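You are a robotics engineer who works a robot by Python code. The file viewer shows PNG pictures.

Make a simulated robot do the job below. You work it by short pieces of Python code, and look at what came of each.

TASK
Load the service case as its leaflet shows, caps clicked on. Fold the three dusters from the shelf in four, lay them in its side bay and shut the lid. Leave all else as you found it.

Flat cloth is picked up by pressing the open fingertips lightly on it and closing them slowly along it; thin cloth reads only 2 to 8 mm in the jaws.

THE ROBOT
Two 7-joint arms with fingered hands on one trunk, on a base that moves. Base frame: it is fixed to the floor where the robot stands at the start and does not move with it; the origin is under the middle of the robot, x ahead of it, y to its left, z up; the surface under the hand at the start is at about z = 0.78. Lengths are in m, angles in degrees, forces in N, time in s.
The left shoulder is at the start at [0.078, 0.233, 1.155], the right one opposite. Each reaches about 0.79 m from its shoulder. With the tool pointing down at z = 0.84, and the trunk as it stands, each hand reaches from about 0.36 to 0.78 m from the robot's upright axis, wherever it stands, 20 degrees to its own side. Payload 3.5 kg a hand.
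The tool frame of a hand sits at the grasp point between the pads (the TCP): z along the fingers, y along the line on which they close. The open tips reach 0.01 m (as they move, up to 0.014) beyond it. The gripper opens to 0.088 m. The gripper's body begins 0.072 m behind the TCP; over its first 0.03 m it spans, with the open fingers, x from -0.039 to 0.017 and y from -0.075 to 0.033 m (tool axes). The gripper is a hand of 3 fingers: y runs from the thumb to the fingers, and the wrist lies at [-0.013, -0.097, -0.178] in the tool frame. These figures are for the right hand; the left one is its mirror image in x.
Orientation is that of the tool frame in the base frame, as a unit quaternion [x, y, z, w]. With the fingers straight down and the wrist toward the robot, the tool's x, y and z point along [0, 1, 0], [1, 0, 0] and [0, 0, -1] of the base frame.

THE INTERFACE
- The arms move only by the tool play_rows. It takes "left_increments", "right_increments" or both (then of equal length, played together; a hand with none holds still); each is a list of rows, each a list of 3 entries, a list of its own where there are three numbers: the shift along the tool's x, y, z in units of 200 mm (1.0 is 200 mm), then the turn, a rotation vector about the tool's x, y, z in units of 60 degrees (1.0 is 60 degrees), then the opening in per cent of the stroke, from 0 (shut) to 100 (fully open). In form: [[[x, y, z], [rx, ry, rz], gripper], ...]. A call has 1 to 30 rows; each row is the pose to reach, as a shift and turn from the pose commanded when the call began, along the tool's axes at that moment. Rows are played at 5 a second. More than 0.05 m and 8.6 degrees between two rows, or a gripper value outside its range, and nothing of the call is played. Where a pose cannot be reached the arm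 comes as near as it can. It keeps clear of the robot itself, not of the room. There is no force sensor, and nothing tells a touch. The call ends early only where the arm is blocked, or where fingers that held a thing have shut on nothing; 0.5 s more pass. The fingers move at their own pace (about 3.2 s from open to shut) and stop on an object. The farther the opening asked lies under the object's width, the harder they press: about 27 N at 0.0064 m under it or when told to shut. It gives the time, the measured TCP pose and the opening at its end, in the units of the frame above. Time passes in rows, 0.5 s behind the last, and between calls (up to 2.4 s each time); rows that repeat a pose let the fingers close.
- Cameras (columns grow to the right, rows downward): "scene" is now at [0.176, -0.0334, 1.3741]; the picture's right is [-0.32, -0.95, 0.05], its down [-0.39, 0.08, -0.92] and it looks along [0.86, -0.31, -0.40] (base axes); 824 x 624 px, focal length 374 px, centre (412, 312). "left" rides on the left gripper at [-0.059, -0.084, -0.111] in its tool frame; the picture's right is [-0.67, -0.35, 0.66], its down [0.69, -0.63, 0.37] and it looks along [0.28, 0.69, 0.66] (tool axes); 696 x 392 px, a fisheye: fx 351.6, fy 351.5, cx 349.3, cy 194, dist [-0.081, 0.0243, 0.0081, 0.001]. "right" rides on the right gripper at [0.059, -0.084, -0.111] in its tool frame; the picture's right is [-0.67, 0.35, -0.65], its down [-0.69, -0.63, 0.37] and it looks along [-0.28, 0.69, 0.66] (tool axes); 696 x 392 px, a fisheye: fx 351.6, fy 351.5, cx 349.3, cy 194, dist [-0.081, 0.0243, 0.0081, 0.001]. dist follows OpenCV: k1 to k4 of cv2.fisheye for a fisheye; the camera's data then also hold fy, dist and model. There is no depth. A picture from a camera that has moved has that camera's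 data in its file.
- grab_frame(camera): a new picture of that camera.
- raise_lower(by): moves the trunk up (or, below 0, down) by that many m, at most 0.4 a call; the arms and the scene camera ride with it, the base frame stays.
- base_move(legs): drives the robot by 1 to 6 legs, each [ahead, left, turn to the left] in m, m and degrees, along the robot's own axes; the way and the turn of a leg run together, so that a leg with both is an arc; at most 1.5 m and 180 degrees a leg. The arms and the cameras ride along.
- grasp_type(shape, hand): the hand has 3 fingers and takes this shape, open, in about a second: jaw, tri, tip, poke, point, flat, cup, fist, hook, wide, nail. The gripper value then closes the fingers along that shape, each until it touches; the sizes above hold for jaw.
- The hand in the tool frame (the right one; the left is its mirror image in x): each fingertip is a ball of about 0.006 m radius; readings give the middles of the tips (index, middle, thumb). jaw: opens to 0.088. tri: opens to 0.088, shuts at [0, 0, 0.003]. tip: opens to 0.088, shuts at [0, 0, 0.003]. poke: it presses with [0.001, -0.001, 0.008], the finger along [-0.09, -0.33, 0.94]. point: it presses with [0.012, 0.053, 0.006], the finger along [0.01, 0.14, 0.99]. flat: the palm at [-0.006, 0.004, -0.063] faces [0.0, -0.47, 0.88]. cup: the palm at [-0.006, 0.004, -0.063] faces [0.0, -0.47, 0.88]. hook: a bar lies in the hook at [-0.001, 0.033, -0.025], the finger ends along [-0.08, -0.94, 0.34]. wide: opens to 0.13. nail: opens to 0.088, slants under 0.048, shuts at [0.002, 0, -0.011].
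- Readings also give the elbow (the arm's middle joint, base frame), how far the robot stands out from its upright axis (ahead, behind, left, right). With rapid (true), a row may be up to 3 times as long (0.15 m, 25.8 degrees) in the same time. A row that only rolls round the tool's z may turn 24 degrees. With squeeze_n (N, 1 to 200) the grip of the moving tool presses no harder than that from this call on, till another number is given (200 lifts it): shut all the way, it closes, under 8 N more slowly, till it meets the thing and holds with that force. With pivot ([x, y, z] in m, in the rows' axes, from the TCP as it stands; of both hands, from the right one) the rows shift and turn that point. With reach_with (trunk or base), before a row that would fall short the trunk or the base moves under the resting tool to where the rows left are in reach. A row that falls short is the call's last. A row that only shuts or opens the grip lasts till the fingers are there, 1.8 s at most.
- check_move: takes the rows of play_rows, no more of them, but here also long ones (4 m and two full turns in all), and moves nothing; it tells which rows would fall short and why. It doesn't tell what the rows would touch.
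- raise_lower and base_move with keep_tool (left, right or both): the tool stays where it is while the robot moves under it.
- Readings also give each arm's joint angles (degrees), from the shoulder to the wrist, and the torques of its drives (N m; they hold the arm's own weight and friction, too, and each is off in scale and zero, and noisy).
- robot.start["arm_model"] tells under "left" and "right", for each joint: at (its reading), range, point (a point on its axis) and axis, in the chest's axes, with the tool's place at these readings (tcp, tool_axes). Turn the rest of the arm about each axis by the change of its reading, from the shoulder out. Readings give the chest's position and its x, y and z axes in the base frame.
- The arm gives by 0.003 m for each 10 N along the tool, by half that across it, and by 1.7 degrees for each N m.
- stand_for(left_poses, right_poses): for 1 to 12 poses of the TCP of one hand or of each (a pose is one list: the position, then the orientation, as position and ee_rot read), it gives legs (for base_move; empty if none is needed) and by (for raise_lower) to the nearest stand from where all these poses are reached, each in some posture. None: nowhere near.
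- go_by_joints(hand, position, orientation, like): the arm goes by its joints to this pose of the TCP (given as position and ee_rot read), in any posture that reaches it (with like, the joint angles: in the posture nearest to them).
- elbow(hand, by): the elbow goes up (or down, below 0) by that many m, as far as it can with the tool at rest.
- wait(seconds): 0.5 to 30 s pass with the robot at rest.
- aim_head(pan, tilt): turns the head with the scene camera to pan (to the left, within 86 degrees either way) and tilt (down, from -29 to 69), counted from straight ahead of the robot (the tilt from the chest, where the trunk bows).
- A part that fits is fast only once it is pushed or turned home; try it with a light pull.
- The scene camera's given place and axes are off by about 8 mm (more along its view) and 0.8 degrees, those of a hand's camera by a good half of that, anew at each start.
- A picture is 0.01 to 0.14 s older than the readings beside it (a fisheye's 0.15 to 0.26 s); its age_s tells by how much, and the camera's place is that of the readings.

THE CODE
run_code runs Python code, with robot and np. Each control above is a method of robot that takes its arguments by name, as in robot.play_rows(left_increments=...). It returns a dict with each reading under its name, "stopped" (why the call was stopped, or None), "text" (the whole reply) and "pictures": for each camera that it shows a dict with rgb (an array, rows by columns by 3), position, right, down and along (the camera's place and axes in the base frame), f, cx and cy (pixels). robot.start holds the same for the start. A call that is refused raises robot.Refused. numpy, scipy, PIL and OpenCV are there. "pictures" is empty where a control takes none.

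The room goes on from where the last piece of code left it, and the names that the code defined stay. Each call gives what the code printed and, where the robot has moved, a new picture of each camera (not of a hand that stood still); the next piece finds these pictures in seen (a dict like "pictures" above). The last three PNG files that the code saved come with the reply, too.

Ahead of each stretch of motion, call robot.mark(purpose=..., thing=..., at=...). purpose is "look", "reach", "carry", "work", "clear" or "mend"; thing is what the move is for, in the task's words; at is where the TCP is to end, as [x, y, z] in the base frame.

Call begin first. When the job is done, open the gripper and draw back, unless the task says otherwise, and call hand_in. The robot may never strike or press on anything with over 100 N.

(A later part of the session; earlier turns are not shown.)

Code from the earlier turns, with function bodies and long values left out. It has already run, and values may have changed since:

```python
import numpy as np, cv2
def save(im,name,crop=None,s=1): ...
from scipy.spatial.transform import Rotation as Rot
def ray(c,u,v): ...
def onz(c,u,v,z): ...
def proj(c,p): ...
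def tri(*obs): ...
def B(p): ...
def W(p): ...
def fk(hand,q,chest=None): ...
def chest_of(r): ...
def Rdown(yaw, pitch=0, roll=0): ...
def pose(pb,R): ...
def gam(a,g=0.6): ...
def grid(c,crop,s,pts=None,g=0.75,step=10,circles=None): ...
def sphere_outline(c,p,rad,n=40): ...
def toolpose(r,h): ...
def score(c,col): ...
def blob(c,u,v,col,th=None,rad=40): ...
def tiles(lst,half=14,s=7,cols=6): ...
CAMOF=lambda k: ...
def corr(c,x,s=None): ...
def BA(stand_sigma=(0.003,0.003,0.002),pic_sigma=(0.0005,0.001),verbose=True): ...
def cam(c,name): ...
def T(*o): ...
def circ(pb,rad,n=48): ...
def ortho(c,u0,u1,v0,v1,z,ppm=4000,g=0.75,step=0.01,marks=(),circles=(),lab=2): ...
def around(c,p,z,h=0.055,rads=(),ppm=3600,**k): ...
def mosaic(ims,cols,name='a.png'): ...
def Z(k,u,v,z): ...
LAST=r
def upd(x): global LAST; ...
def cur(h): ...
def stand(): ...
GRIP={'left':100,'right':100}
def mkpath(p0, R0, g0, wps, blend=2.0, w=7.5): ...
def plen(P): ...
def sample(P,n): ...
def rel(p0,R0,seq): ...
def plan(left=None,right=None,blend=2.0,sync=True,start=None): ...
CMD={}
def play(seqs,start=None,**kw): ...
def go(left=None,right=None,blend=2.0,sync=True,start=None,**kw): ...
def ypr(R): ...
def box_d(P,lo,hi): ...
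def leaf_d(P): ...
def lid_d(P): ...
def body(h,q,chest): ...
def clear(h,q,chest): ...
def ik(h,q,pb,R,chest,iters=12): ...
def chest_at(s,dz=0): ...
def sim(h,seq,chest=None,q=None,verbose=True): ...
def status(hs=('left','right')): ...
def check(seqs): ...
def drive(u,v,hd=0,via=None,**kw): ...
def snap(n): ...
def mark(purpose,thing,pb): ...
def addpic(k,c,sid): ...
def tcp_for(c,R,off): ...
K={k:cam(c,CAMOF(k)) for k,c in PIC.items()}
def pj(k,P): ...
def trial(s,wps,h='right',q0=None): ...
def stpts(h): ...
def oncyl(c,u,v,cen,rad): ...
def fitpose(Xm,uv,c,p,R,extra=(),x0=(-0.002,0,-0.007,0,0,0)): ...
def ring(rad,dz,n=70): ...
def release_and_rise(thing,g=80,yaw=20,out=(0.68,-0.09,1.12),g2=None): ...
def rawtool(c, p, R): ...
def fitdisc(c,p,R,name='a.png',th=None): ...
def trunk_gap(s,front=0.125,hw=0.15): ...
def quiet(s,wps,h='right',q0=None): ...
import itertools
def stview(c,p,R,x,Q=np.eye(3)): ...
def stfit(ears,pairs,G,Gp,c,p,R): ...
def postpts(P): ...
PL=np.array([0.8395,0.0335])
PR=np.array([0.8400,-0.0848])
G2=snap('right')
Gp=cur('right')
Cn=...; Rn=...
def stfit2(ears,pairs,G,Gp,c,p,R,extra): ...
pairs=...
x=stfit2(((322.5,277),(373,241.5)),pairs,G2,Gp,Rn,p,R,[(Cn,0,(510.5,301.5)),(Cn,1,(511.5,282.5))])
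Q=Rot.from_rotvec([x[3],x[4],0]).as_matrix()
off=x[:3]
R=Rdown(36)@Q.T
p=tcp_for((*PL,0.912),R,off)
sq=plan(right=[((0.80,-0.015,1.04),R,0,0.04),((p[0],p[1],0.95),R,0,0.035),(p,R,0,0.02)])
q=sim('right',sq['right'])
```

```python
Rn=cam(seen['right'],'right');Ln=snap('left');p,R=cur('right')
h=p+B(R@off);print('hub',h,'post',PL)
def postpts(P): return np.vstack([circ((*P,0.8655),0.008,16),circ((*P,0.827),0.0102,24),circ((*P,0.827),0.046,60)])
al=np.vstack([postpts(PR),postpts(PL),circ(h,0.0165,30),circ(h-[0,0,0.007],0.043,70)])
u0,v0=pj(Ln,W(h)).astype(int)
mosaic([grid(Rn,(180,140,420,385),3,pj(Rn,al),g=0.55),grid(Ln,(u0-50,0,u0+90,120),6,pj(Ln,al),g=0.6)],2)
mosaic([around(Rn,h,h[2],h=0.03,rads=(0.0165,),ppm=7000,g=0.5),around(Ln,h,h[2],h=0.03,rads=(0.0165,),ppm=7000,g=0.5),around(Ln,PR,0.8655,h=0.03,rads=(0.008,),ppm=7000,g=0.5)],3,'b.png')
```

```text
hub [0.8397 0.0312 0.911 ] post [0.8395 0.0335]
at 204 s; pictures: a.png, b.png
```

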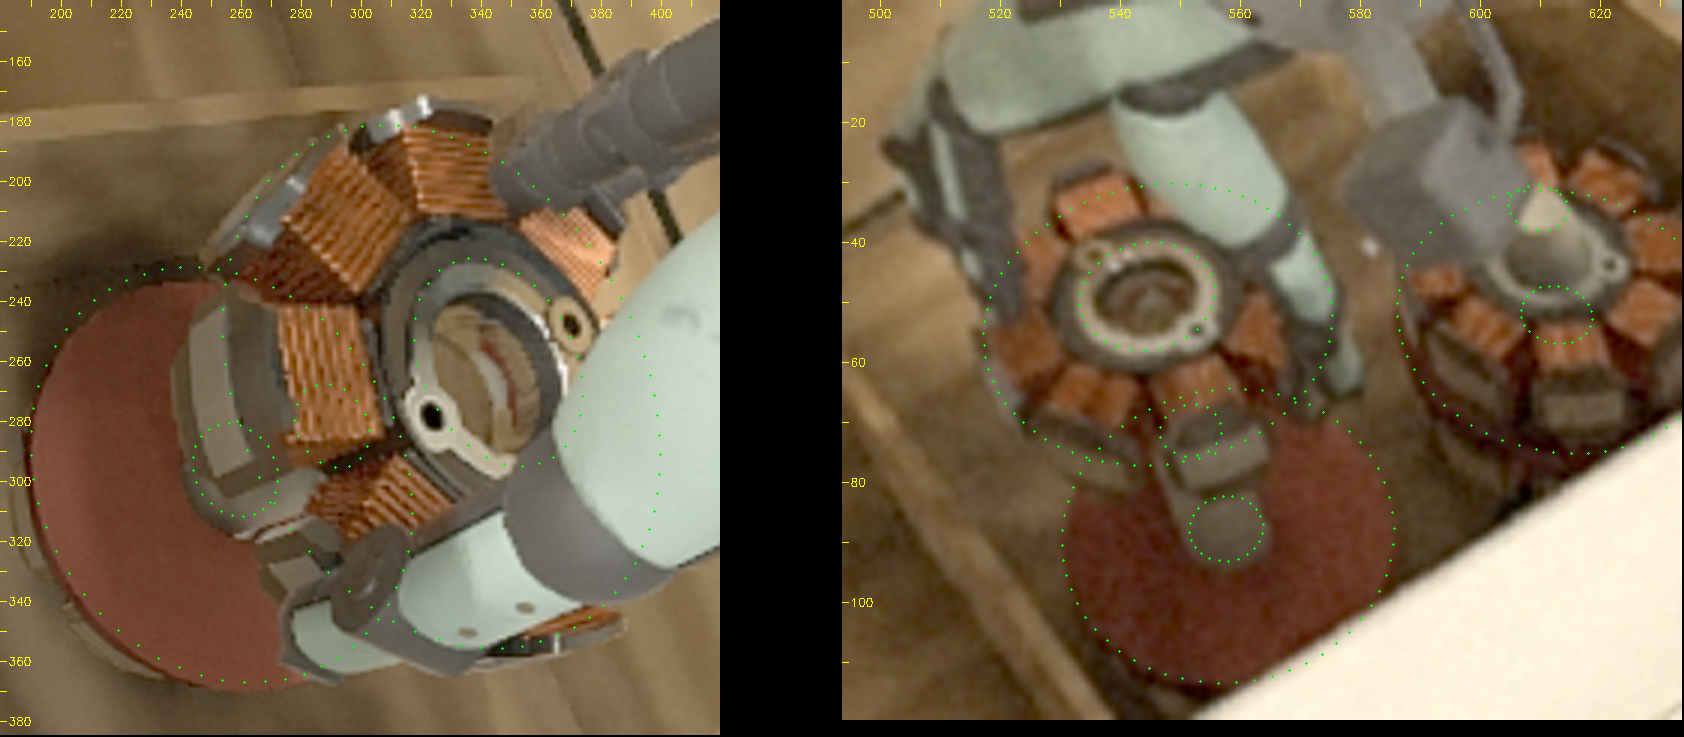

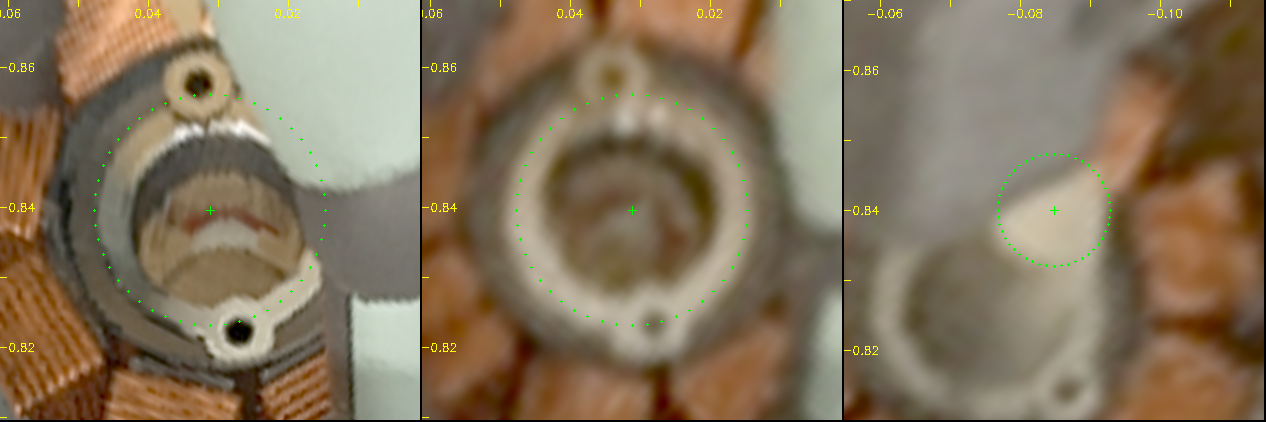

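```python
p,R=cur('right');t=p+[-0.0015,0.002,0]
go(right=[((t[0],t[1],0.897),R,0,0.008),((t[0],t[1],0.872),None,0,0.008),((t[0],t[1],0.853),None,0,0.009)],blend=1.0)
status(['right']);print(LAST['right_joint torques'])
```

```text
t 206.4 stand [ 0.2151 -0.0313 17.1   ] travel [-0.214, 0.24] out [0.67, 0.25, 0.49, 0.45]
right [0.8336 0.0361 0.8545] ypr [36.1  4.8  1.9] gap 0.081 elbow [ 0.6437 -0.3099  1.07  ] q [71.2, 48.9, -68.1, 91.7, -149.6, 59.1, -144.8]
   tips [[0.0043, 0.0364, 0.0062], [-0.0099, 0.0496, 0.004], [-0.0024, -0.0432, 0.0023]] {'leaf': 0.042, 'lid': 0.095, 'shelf': 0.148, 'table': 0.129, 'case': 0.029}
[11.36, 2.02, 5.82, 3.27, 0.6, -0.02, 0.2]
at 206 s; pictures: scene, right
```

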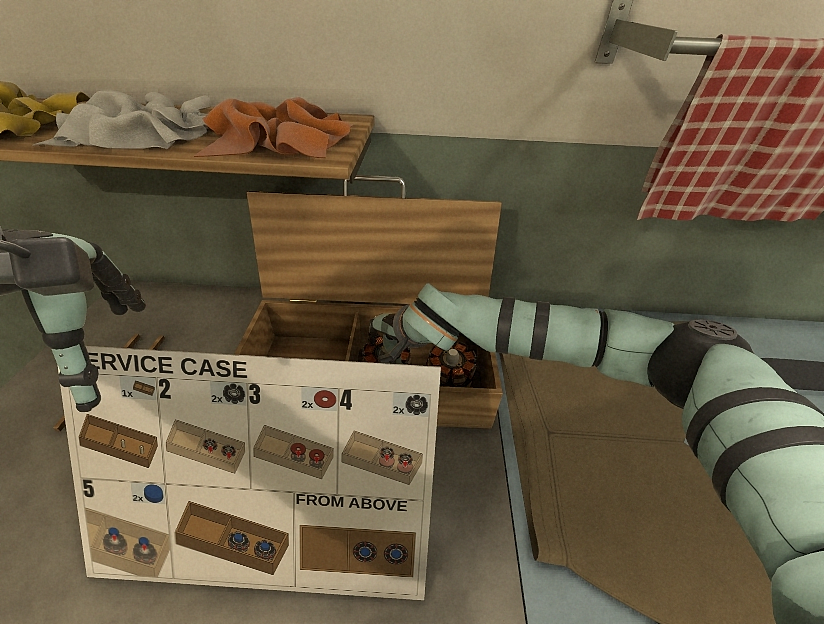

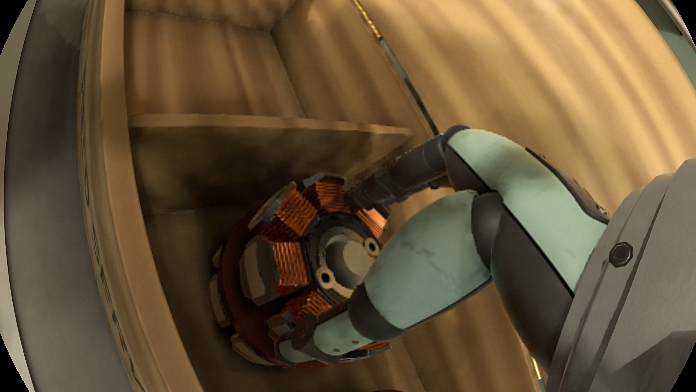

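```python
mark('clear','fourth stator',(0.68,-0.09,1.12))
p0,R0_=CMD['right'];t=p0+[0.001,0,0.0005]
play({'right':[(t,R0_,62),(t,R0_,70),(t,R0_,80),(t,R0_,80)]},start={'right':(p0,R0_)});status(['right']);print(LAST['right_joint torques'])
```

```text
t 208.3 stand [ 0.215  -0.0313 17.1   ] travel [-0.214, 0.24] out [0.68, 0.25, 0.49, 0.45]
right [0.8326 0.0361 0.8542] ypr [36.   4.6  1.9] gap 0.099 elbow [ 0.6436 -0.3089  1.069 ] q [71.2, 48.8, -68.1, 91.5, -149.3, 59.0, -144.9]
   tips [[0.0044, 0.056, -0.0007], [-0.0095, 0.0583, -0.0011], [0.0003, -0.0582, -0.0032]] {'leaf': 0.041, 'lid': 0.095, 'shelf': 0.148, 'table': 0.13, 'case': 0.03}
[12.27, 3.92, 6.25, 1.56, -0.25, -0.19, 0.11]
at 208 s; pictures: scene, right
```

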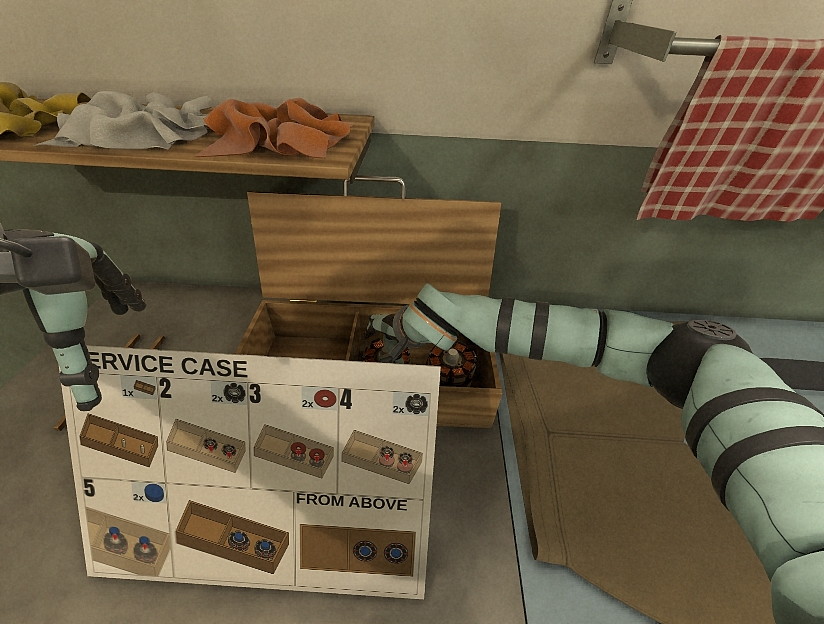

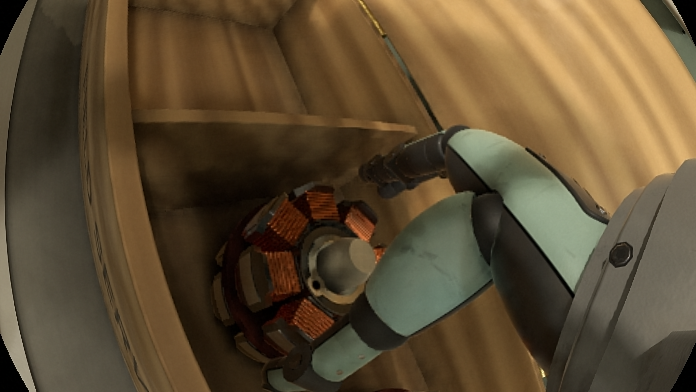

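```python
addpic('R15',seen['right'],9)
p,R=cur('right')
sq=plan(right=[((p[0],p[1],0.94),Rdown(34),80,0.03),((0.79,-0.02,1.05),Rdown(26),75,0.045),((0.68,-0.09,1.12),Rdown(18),70,0.045)],blend=1.5)
sim('right',sq['right']);play(sq);status(['right'])
cap1=(0.4915,0.6590);cap2=(0.822,0.368)
def fmt(r_): return (round(r_[0],4),{k:round(float(v),3) for k,v in r_[1].items()},np.round(r_[2]),round(r_[3],3))
for s,yaw in [((0.0,0.60,10),20),((-0.02,0.62,5),20),((0.0,0.55,10),35)]:
    print(s,yaw,fmt(quiet(s,[((0.485,0.65,0.92),Rdown(yaw),0,.05),((*cap1,0.795),None,0,.03)])))
for s,yaw in itertools.product([(0.20,0.92,20),(0.24,0.92,20),(0.22,0.90,10)],(-55,-70,-85)):
    print(s,yaw,fmt(quiet(s,[((0.78,0.62,0.92),Rdown(-20),0,.05),((0.82,0.42,0.85),Rdown(yaw),0,.05),((*cap2,0.83),None,0,.03),((*cap2,0.795),None,0,.03)])))
```

```text
right n 11 err 0.0000 {'leaf': 0.043, 'lid': 0.095, 'shelf': 0.09, 'table': 0.137, 'case': 0.037} q [ 101.   82.  -58.  132. -129.  105. -139.] elbow [ 0.5836 -0.4148  1.2479] ext 0.291
t 211.0 stand [ 0.215  -0.0313 17.1   ] travel [-0.214, 0.24] out [0.49, 0.25, 0.49, 0.54]
right [ 0.6801 -0.0897  1.1199] ypr [18.1 -0.2  0. ] gap 0.0902 elbow [ 0.5771 -0.4164  1.258 ] q [105.7, 83.5, -63.2, 132.4, -127.1, 103.0, -137.8]
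   tips [[0.0047, 0.0479, 0.0032], [-0.0089, 0.0508, 0.0022], [0.0, -0.0519, -0.0002]] {'leaf': 0.143, 'lid': 0.325, 'shelf': 0.234, 'table': 0.315, 'case': 0.307}
(0.0, 0.6, 10) 20 (np.float64(0.0176), {'leaf': 0.17, 'lid': 0.504, 'shelf': 0.369, 'table': 0.068, 'case': 0.331}, array([  86.,   36.,  -97.,  104., -164.,   75., -104.]), np.float64(0.408))
(-0.02, 0.62, 5) 20 (np.float64(0.0086), {'leaf': 0.187, 'lid': 0.54, 'shelf': 0.377, 'table': 0.069, 'case': 0.358}, array([  81.,   33.,  -89.,   97., -164.,   74., -116.]), np.float64(0.431))
(0.0, 0.55, 10) 35 (np.float64(0.0001), {'leaf': 0.151, 'lid': 0.496, 'shelf': 0.366, 'table': 0.07, 'case': 0.313}, array([  78.,   31.,  -85.,   96., -164.,   70., -127.]), np.float64(0.436))
(0.2, 0.92, 20) -55 (np.float64(0.0001), {'leaf': 0.026, 'lid': 0.135, 'shelf': 0.103, 'table': 0.07, 'case': 0.063}, array([  54.,   93.,  -91.,   69., -124.,   43.,  -99.]), np.float64(0.517))
(0.2, 0.92, 20) -70 (np.float64(0.0001), {'leaf': 0.04, 'lid': 0.134, 'shelf': 0.094, 'table': 0.07, 'case': 0.068}, array([  55.,   89.,  -88.,   65., -126.,   57.,  -94.]), np.float64(0.526))
(0.2, 0.92, 20) -85 (np.float64(0.0001), {'leaf': 0.053, 'lid': 0.133, 'shelf': 0.083, 'table': 0.07, 'case': 0.072}, array([  55.,   85.,  -86.,   58., -127.,   70.,  -92.]), np.float64(0.542))
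(0.24, 0.92, 20) -55 (np.float64(0.0001), {'leaf': 0.024, 'lid': 0.135, 'shelf': 0.104, 'table': 0.07, 'case': 0.063}, array([  55.,   99.,  -97.,   80., -131.,   41.,  -87.]), np.float64(0.487))
(0.24, 0.92, 20) -70 (np.float64(0.0001), {'leaf': 0.037, 'lid': 0.134, 'shelf': 0.094, 'table': 0.07, 'case': 0.068}, array([  56.,   96.,  -94.,   77., -130.,   54.,  -84.]), np.float64(0.495))
(0.24, 0.92, 20) -85 (np.float64(0.0001), {'leaf': 0.047, 'lid': 0.132, 'shelf': 0.084, 'table': 0.07, 'case': 0.072}, array([  56.,   92.,  -91.,   72., -128.,   67.,  -82.]), np.float64(0.509))
(0.22, 0.9, 10) -55 (np.float64(0.0001), {'leaf': 0.006, 'lid': 0.135, 'shelf': 0.104, 'table': 0.07, 'case': 0.063}, array([  57.,   82.,  -79.,   72., -139.,   58., -103.]), np.float64(0.51))
(0.22, 0.9, 10) -70 (np.float64(0.0001), {'leaf': 0.019, 'lid': 0.134, 'shelf': 0.094, 'table': 0.07, 'case': 0.068}, array([  59.,   78.,  -78.,   67., -142.,   71.,  -98.]), np.float64(0.52))
(0.22, 0.9, 10) -85 (np.float64(0.0001), {'leaf': 0.03, 'lid': 0.133, 'shelf': 0.084, 'table': 0.07, 'case': 0.072}, array([  61.,   73.,  -78.,   60., -143.,   83.,  -95.]), np.float64(0.537))
at 211 s; pictures: scene, right
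```

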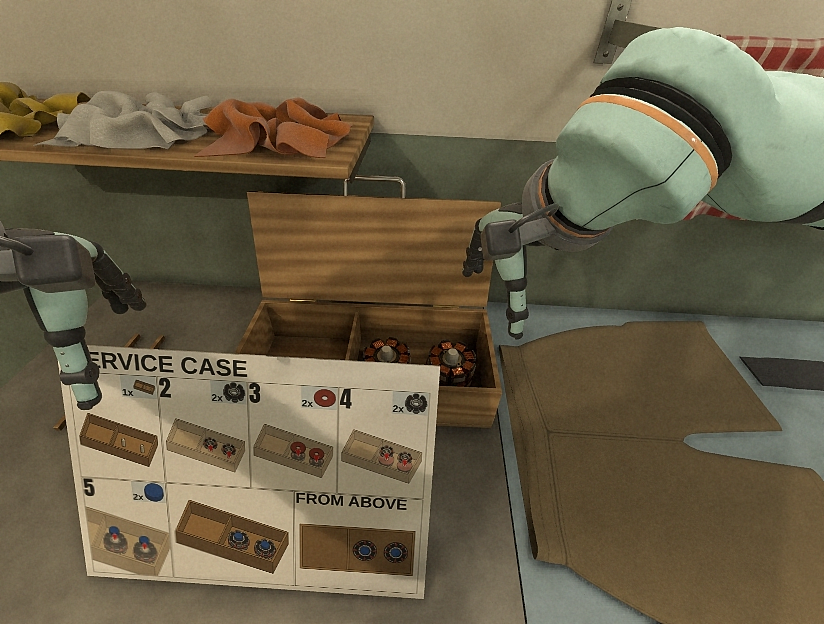

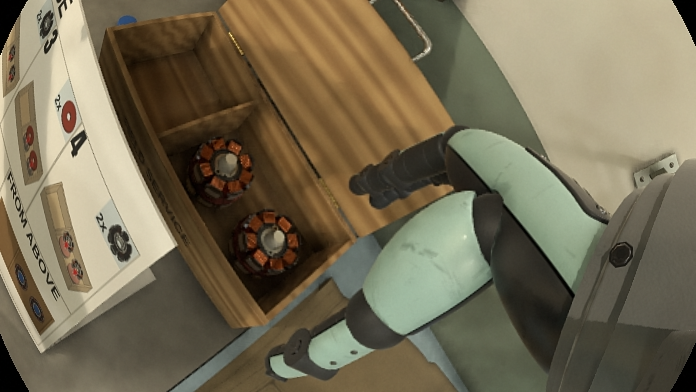

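```python
addpic('R16',seen['right'],9)
mark('reach','first blue cap',(*cap1,0.795))
drive(0.0,0.52,10)
upd(robot.grasp_type(shape='jaw',hand='right'));GRIP['right']=100
R=Rdown(40);p=tcp_for((*cap1,0.83),R,(-0.001,0,0))
sq=plan(right=[((0.485,0.62,0.90),R,70,0.045),(p,R,65,0.028)])
q=sim('right',sq['right']);sim('right',[(p-[0,0,0.035],R,0)],q=q)
play(sq);status(['right'])
```

```text
right n 12 err 0.0001 {'leaf': 0.159, 'lid': 0.499, 'shelf': 0.367, 'table': 0.105, 'case': 0.319} q [  81.   31.  -82.   96. -157.   69. -134.] elbow [0.4097 0.3081 1.0719] ext 0.436
right n 1 err 0.0000 {'leaf': 0.149, 'lid': 0.498, 'shelf': 0.399, 'table': 0.07, 'case': 0.314} q [  78.   28.  -83.   92. -160.   66. -132.] elbow [0.4033 0.3117 1.0494] ext 0.448
t 218.8 stand [0.002  0.5338 9.4   ] travel [-0.214, 0.24] out [0.56, 0.26, 0.49, 0.35]
right [0.4915 0.6599 0.8296] ypr [40.1 -0.1  0.1] gap 0.0583 elbow [0.4099 0.3064 1.074 ] q [81.3, 30.9, -82.2, 96.8, -157.5, 69.3, -133.1]
   tips [[0.0052, 0.0352, 0.0024], [-0.0095, 0.0351, 0.0036], [0.0, -0.0354, 0.0029]] {'leaf': 0.16, 'lid': 0.499, 'shelf': 0.386, 'table': 0.107, 'case': 0.32}
at 219 s; pictures: scene, right, left
```

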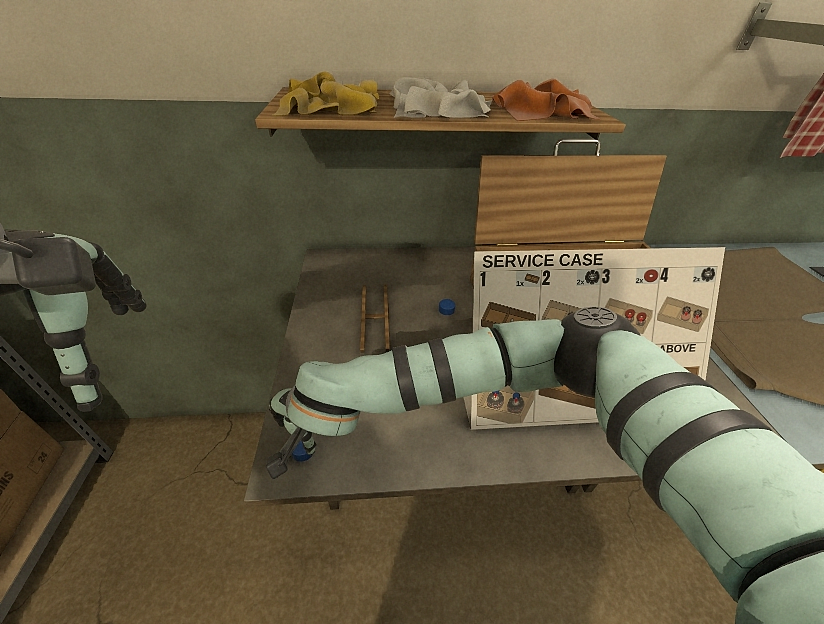

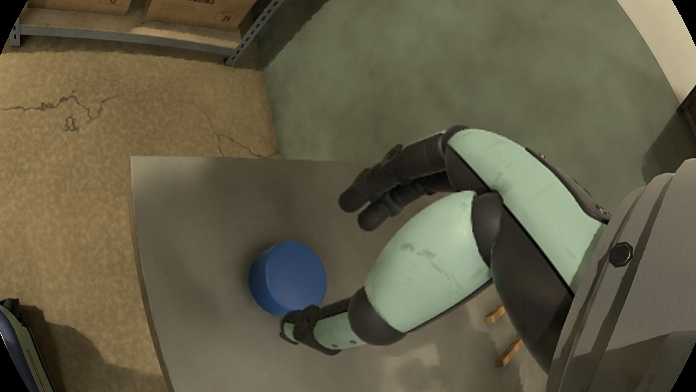

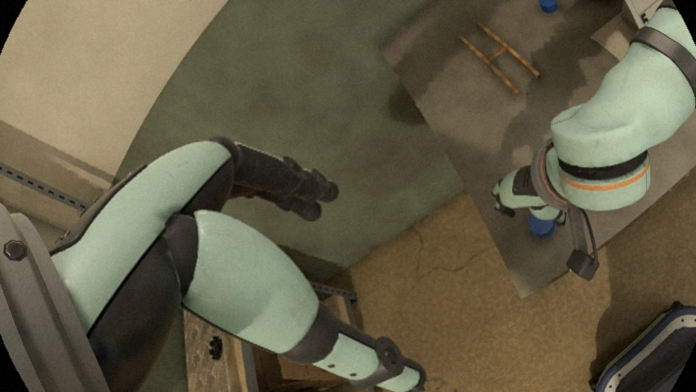

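```python
Rn=cam(seen['right'],'right');p,R=cur('right');addpic('R17',seen['right'],10)
tp=[p+B(R@np.array(t)) for t in LAST['right_fingertips']];print(tp)
al=np.vstack([circ((*cap1,0.80),0.018),circ((*cap1,0.78),0.018)])
mosaic([ortho(Rn,0.45,0.535,0.615,0.70,0.80,7000,marks=[cap1]+tp,circles=[(*cap1,0.018)],g=0.6),grid(Rn,(230,200,370,340),4,pj(Rn,al))],2)
```

```text
[array([0.5151, 0.6865, 0.8272]), array([0.5245, 0.6752, 0.826 ]), array([0.4644, 0.6371, 0.8267])]
at 219 s; pictures: a.png
```

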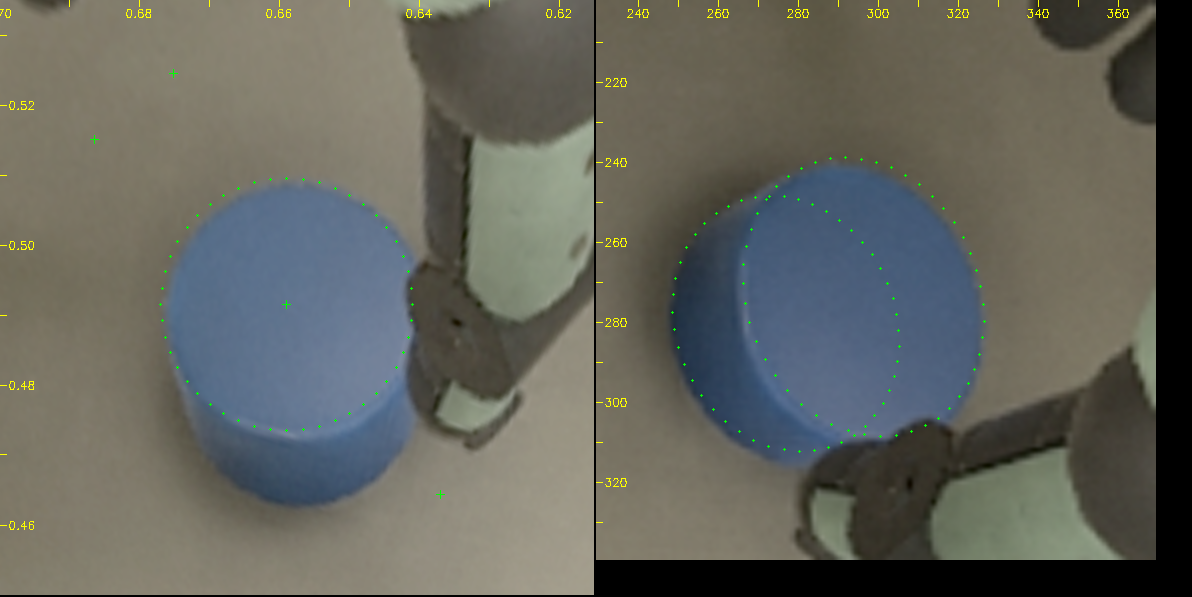

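```python
R=Rdown(40);t=tcp_for((0.4907,0.658,0.7935),R,(-0.0018,0,0))
sq=plan(right=[(t,R,56,0.013)],blend=1.0);sq['right']+=[(t,R,56),(t,R,0),(t,R,0)]
play(sq,squeeze_n=14);status(['right'])
G2=snap('right');Gp=cur('right')
mark('carry','first blue cap',(0.84,-0.085,0.865))
p,R=cur('right')
go(right=[(p+[0,0,0.04],None,0,0.016)],blend=1.5);status(['right'])
save(G2,'a.png',(260,170,420,330),4)
```

```text
t 221.8 stand [0.002  0.5337 9.4   ] travel [-0.214, 0.24] out [0.56, 0.26, 0.49, 0.35]
right [0.4902 0.659  0.7933] ypr [40.1  0.2 -0.2] gap 0.0286 elbow [0.4036 0.3099 1.052 ] q [77.8, 28.9, -84.1, 93.6, -161.3, 66.2, -131.1]
   tips [[0.005, 0.0203, 0.0025], [-0.0103, 0.0203, 0.0033], [0.0001, -0.023, 0.0023]] {'leaf': 0.151, 'lid': 0.498, 'shelf': 0.397, 'table': 0.071, 'case': 0.315}
t 223.0 stand [0.002  0.5337 9.4   ] travel [-0.214, 0.24] out [0.56, 0.26, 0.49, 0.35]
right [0.4898 0.6592 0.8333] ypr [40.1  0.2 -0.2] gap 0.0286 elbow [0.41   0.3054 1.076 ] q [81.4, 31.2, -82.0, 97.7, -158.3, 70.3, -133.1]
   tips [[0.005, 0.0203, 0.0025], [-0.0086, 0.0191, 0.0039], [-0.0004, -0.0228, 0.0021]] {'leaf': 0.162, 'lid': 0.499, 'shelf': 0.386, 'table': 0.111, 'case': 0.32}
at 223 s; pictures: scene, right, a.png
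```

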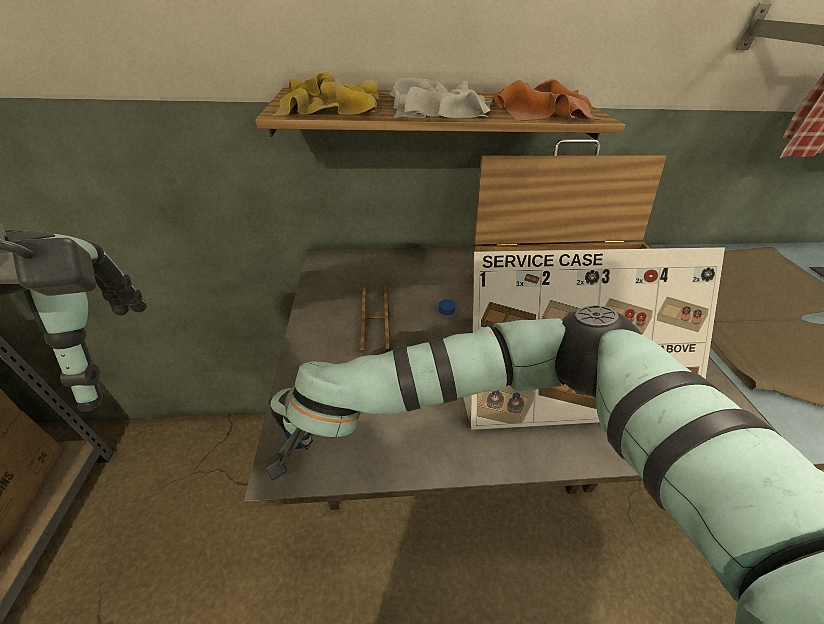

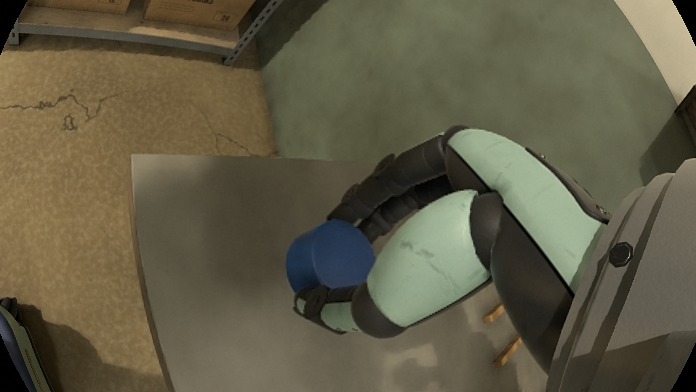

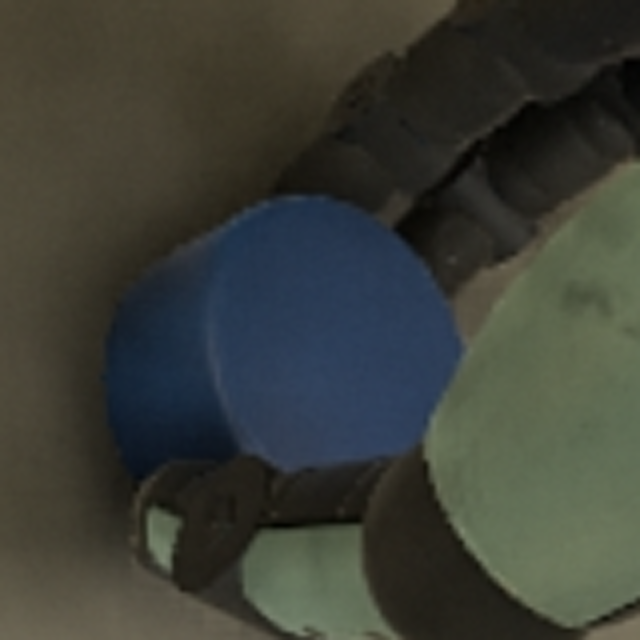

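```python
sq=plan(right=[((0.48,0.60,0.92),Rdown(30),0,0.04),((0.47,0.42,1.12),Rdown(12),0,0.045)],blend=2.5)
sim('right',sq['right']);play(sq)
if not LAST['stopped']:
    drive(0.215,-0.04,17);status(['right'])
    Cc1=snap('scene');Rc1=snap('right');Pc1=cur('right')
    R=Rdown(20);p=tcp_for((*PR,0.925),R,(-0.002,-0.001,-0.0067))
    sq=plan(right=[((0.81,-0.09,1.03),R,0,0.04),((p[0],p[1],0.96),R,0,0.035),(p,R,0,0.02)])
    sim('right',sq['right']);play(sq);status(['right'])
```

```text
right n 12 err 0.0002 {'leaf': 0.162, 'lid': 0.5, 'shelf': 0.36, 'table': 0.115, 'case': 0.321} q [ 103.   82.  -63.  129. -128.  101. -141.] elbow [0.3155 0.1106 1.2529] ext 0.307
t 230.0 stand [ 0.2116 -0.0314 16.3   ] travel [-0.213, 0.242] out [0.5, 0.25, 0.49, 0.53]
right [ 0.6897 -0.0878  1.12  ] ypr [19.  -0.2 -0.1] gap 0.0288 elbow [ 0.5728 -0.4128  1.255 ] q [105.7, 81.9, -64.2, 128.7, -127.1, 101.1, -140.5]
   tips [[0.005, 0.0203, 0.0025], [-0.0089, 0.0199, 0.0029], [0.0, -0.0225, 0.0029]] {'leaf': 0.144, 'lid': 0.316, 'shelf': 0.226, 'table': 0.315, 'case': 0.305}
right n 11 err 0.0000 {'leaf': 0.067, 'lid': 0.105, 'shelf': 0.167, 'table': 0.193, 'case': 0.093} q [  80.   67.  -73.  101. -142.   69. -140.] elbow [ 0.6204 -0.3782  1.1412] ext 0.419
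t 232.6 stand [ 0.2116 -0.0314 16.3   ] travel [-0.213, 0.242] out [0.64, 0.25, 0.49, 0.52]
right [ 0.8398 -0.0821  0.9181] ypr [20.  -0.1  0.1] gap 0.0282 elbow [ 0.6189 -0.3796  1.144 ] q [79.9, 67.2, -73.4, 101.8, -141.5, 68.8, -139.2]
   tips [[0.0053, 0.0187, 0.003], [-0.0096, 0.0203, 0.0027], [0.0, -0.0225, 0.0029]] {'leaf': 0.065, 'lid': 0.108, 'shelf': 0.176, 'table': 0.196, 'case': 0.096}
at 233 s; pictures: scene, right, left
```

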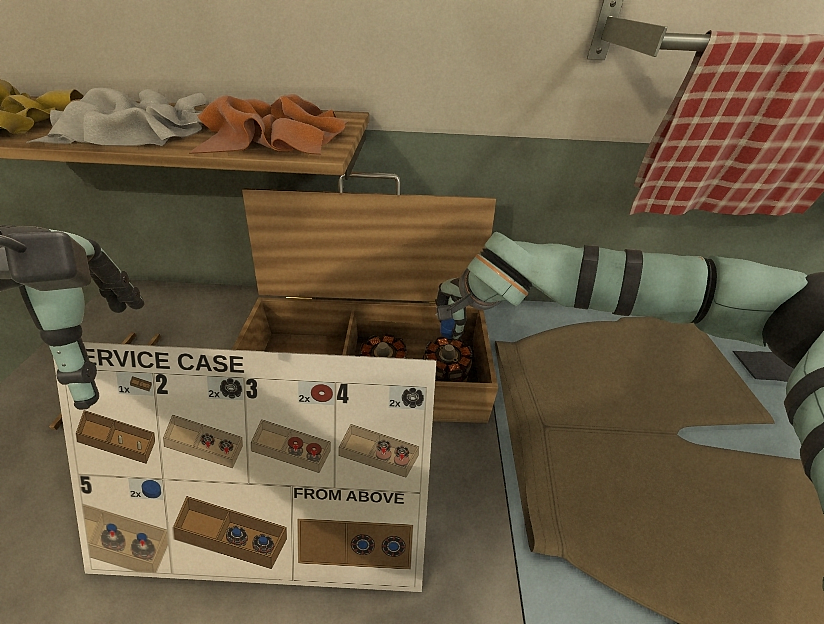

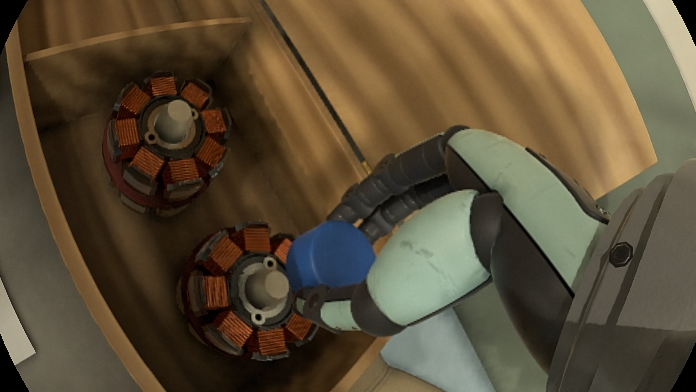

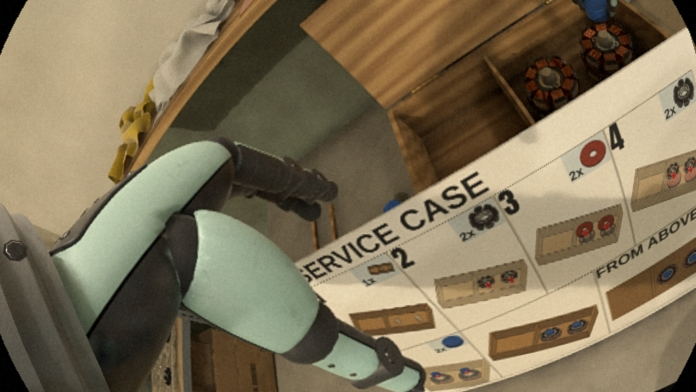

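```python
addpic('R18',seen['right'],11);addpic('L18',seen['left'],11);addpic('C18',seen['scene'],11)
mosaic([around(K[k],P,0.8655,h=0.02,rads=(0.008,),ppm=9000,g=0.55) for P in (PL,PR) for k in ('R15' if P is PL else 'L18','R18','R16')],3)
p,R=cur('right')
def cappts(p,R,x,Q=np.eye(3)): return np.array([W(p)+R@(x+Q@[0.018*np.cos(t),0.018*np.sin(t),dz]) for dz in (0,0.02) for t in np.linspace(0,2*np.pi,50,endpoint=False)])
x0=np.array([-0.002,-0.001,-0.0067]);u0,v0=pj(Cc1,W(Pc1[0])).astype(int)
mosaic([grid(G2,(275,205,385,315),5,pj(G2,cappts(*Gp,x0)),g=0.55),grid(K['R18'],(275,205,385,315),5,pj('R18',cappts(p,R,x0)),g=0.55),grid(Cc1,(u0-30,v0-30,u0+30,v0+30),9,pj(Cc1,cappts(*Pc1,x0)),g=0.55)],3,'b.png')
```

```text
at 233 s; pictures: a.png, b.png
```

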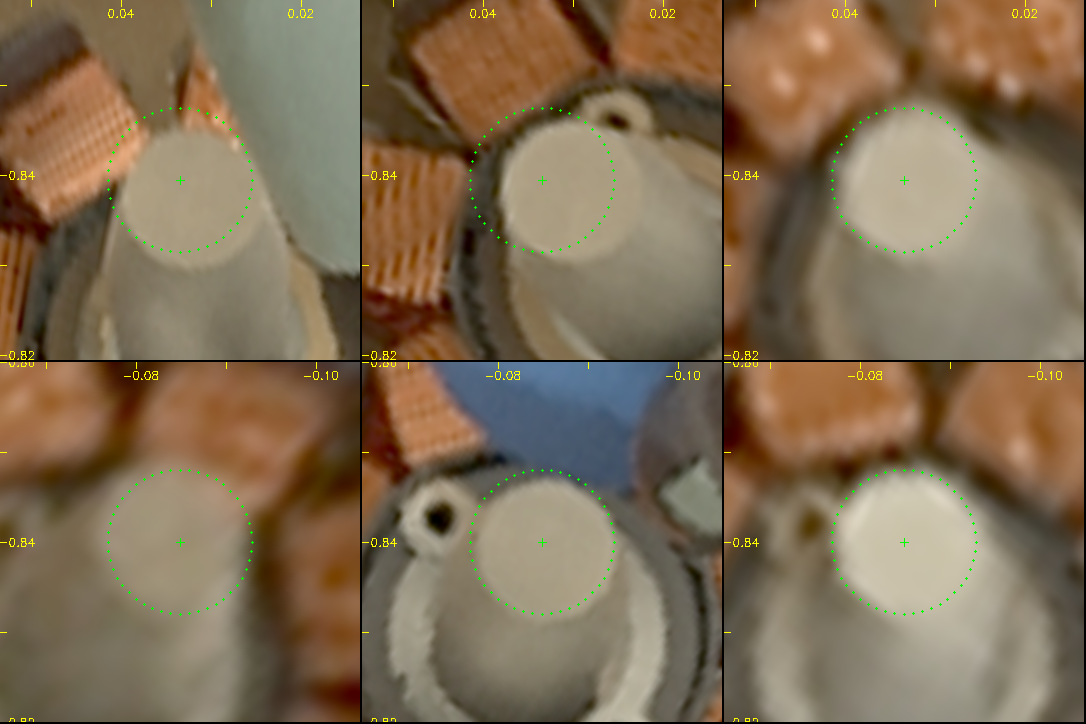

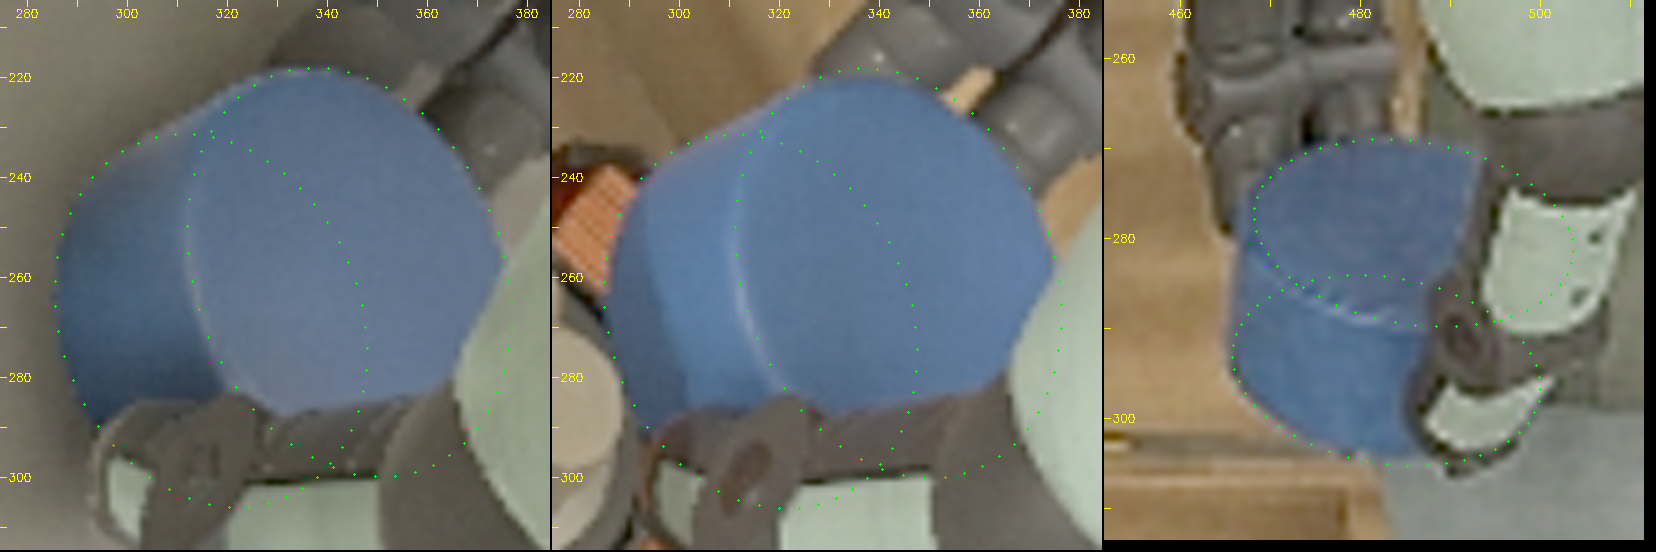

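```python
PL=np.array([0.8396,0.032]);PR=np.array([0.8405,-0.0855])
R=Rdown(20);off=np.array([-0.002,-0.0015,-0.0062]);t=tcp_for((*PR,0.0),R,off)
mark('work','first blue cap',(t[0],t[1],0.865))
go(right=[((t[0],t[1],0.885),R,0,0.012),((t[0],t[1],0.867),R,0,0.005)],blend=1.0,squeeze_n=25);status(['right']);print(t,LAST['right_joint torques'])
```

```text
t 234.6 stand [ 0.2116 -0.0314 16.3   ] travel [-0.213, 0.242] out [0.64, 0.25, 0.49, 0.51]
right [ 0.842  -0.0827  0.8667] ypr [20.  -0.1  0.1] gap 0.0264 elbow [ 0.6205 -0.3743  1.116 ] q [74.8, 64.0, -74.7, 98.9, -146.2, 64.0, -135.3]
   tips [[0.0053, 0.0187, 0.003], [-0.0099, 0.0206, 0.0041], [-0.0003, -0.0222, 0.0027]] {'leaf': 0.071, 'lid': 0.09, 'shelf': 0.195, 'table': 0.145, 'case': 0.045}
[ 0.8412 -0.0831 -0.0062] [10.56, 4.08, 5.92, 1.31, -0.18, -0.06, 0.1]
at 235 s; pictures: scene, right
```

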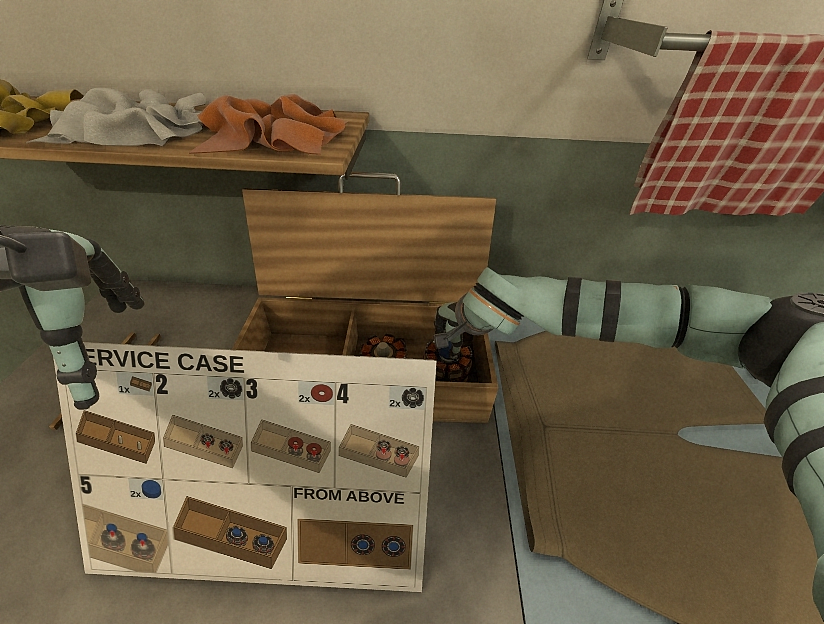

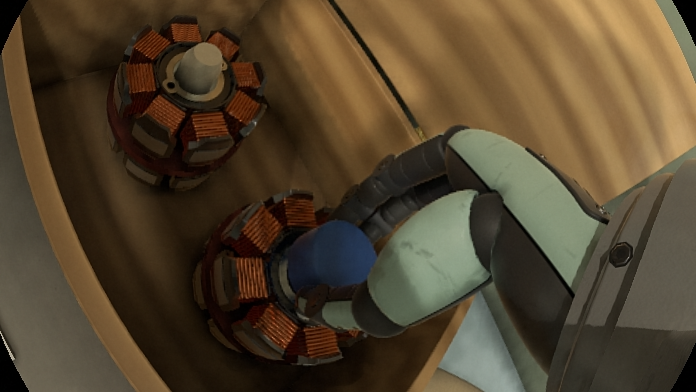

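```python
addpic('R19',seen['right'],11)
print('ear',T(('R18',152,137),('R19',171,87),('R15',316,285)))
p0,R0_=CMD['right']
def jforce(h='right',ref=None):
    q=LAST[h+'_joint angles'];tcp,Rt,pts,ax=fk(h,q,chest_of(LAST));J=np.cross(ax,tcp-pts)
    d=np.array(LAST[h+'_joint torques'])-ref;w=np.array([1,1,1,1,2,2,2.])
    return B(-np.linalg.lstsq(J*w[:,None],d*w,rcond=None)[0])
ref=np.array(LAST['right_joint torques'])
t=p0+[-0.0005,-0.0003,-0.009]
play({'right':[(p0+(t-p0)*k/4,R0_,0) for k in (1,2,3,4)]},start={'right':(p0,R0_)});status(['right']);print(t,LAST['right_joint torques'],'F',jforce(ref=ref))
```

```text
ear (array([0.8234, 0.0278, 0.8458]), array([0.0001, 0.0004, 0.0004]))
t 235.8 stand [ 0.2116 -0.0314 16.3   ] travel [-0.213, 0.242] out [0.64, 0.25, 0.49, 0.51]
right [ 0.8415 -0.0826  0.861 ] ypr [20.2  0.2  0.1] gap 0.026 elbow [ 0.6205 -0.3743  1.113 ] q [74.0, 63.6, -74.8, 98.6, -147.1, 63.2, -134.6]
   tips [[0.0043, 0.0186, 0.003], [-0.009, 0.019, 0.0036], [-0.0001, -0.021, 0.0035]] {'leaf': 0.07, 'lid': 0.089, 'shelf': 0.198, 'table': 0.139, 'case': 0.039}
[ 0.8407 -0.0834  0.858 ] [7.82, 3.34, 3.56, 1.45, 0.46, 0.5, 0.01] F [2.0287 0.9167 4.4948]
at 236 s; pictures: scene, right
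```

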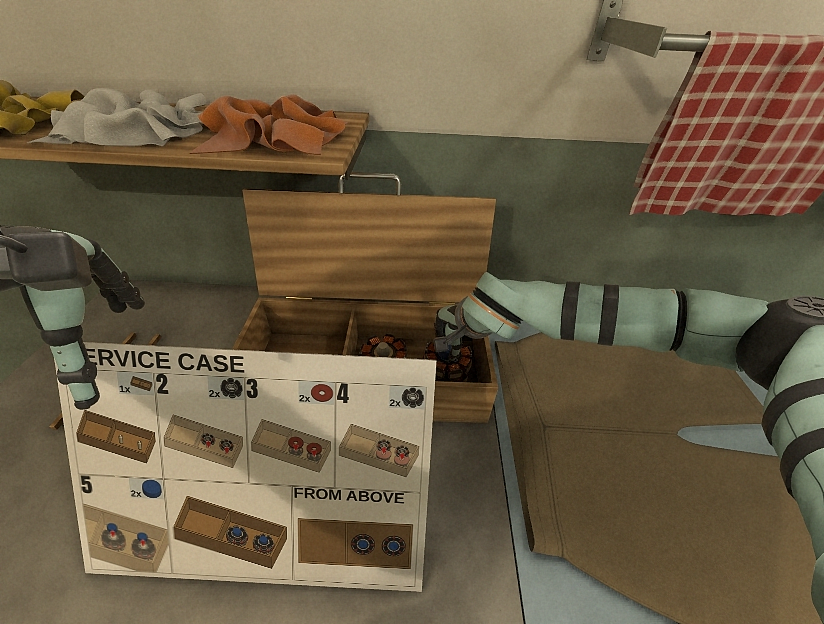

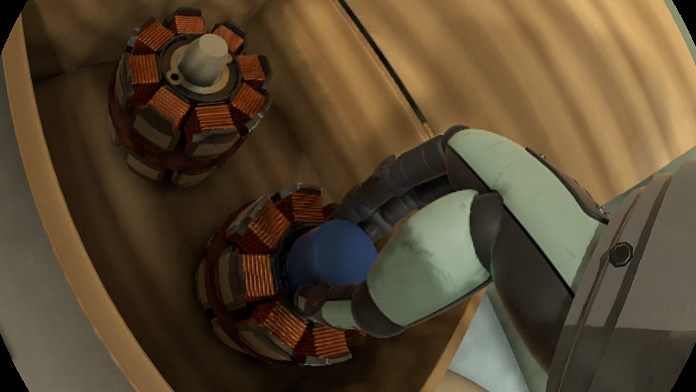

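```python
Ra=cam(seen['right'],'right');Pa=cur('right')
p0,R0_=CMD['right'];t=p0+[0,0,-0.010]
play({'right':[(p0+(t-p0)*k/4,R0_,0) for k in (1,2,3,4,4)]},start={'right':(p0,R0_)},squeeze_n=30);status(['right']);print(t,LAST['right_joint torques'],'F',jforce(ref=ref))
Rb_=snap('right');Pb=cur('right')
ims=[]
for c,(pp,RR) in ((K['R19'],(None,None)),(Ra,Pa),(Rb_,Pb)):
    ims.append(grid(c,(265,195,395,325),4,pj(c,np.vstack([circ((*PR,0.846),0.018),circ((*PR,0.866),0.018)])),g=0.5))
mosaic(ims,3)
```

```text
t 237.1 stand [ 0.2116 -0.0314 16.3   ] travel [-0.213, 0.242] out [0.64, 0.25, 0.49, 0.51]
right [ 0.8417 -0.0825  0.8584] ypr [20.2  0.6  0. ] gap 0.0249 elbow [ 0.6204 -0.3733  1.11  ] q [73.6, 63.2, -74.9, 97.9, -147.5, 62.5, -134.3]
   tips [[0.0043, 0.0186, 0.003], [-0.0098, 0.0196, 0.003], [0.0009, -0.0204, 0.0018]] {'leaf': 0.07, 'lid': 0.089, 'shelf': 0.201, 'table': 0.136, 'case': 0.036}
[ 0.8407 -0.0834  0.848 ] [0.39, 1.04, -1.94, 0.89, 1.22, 1.29, -0.02] F [ 0.4522  0.0181 19.9879]
at 237 s; pictures: scene, a.png
```

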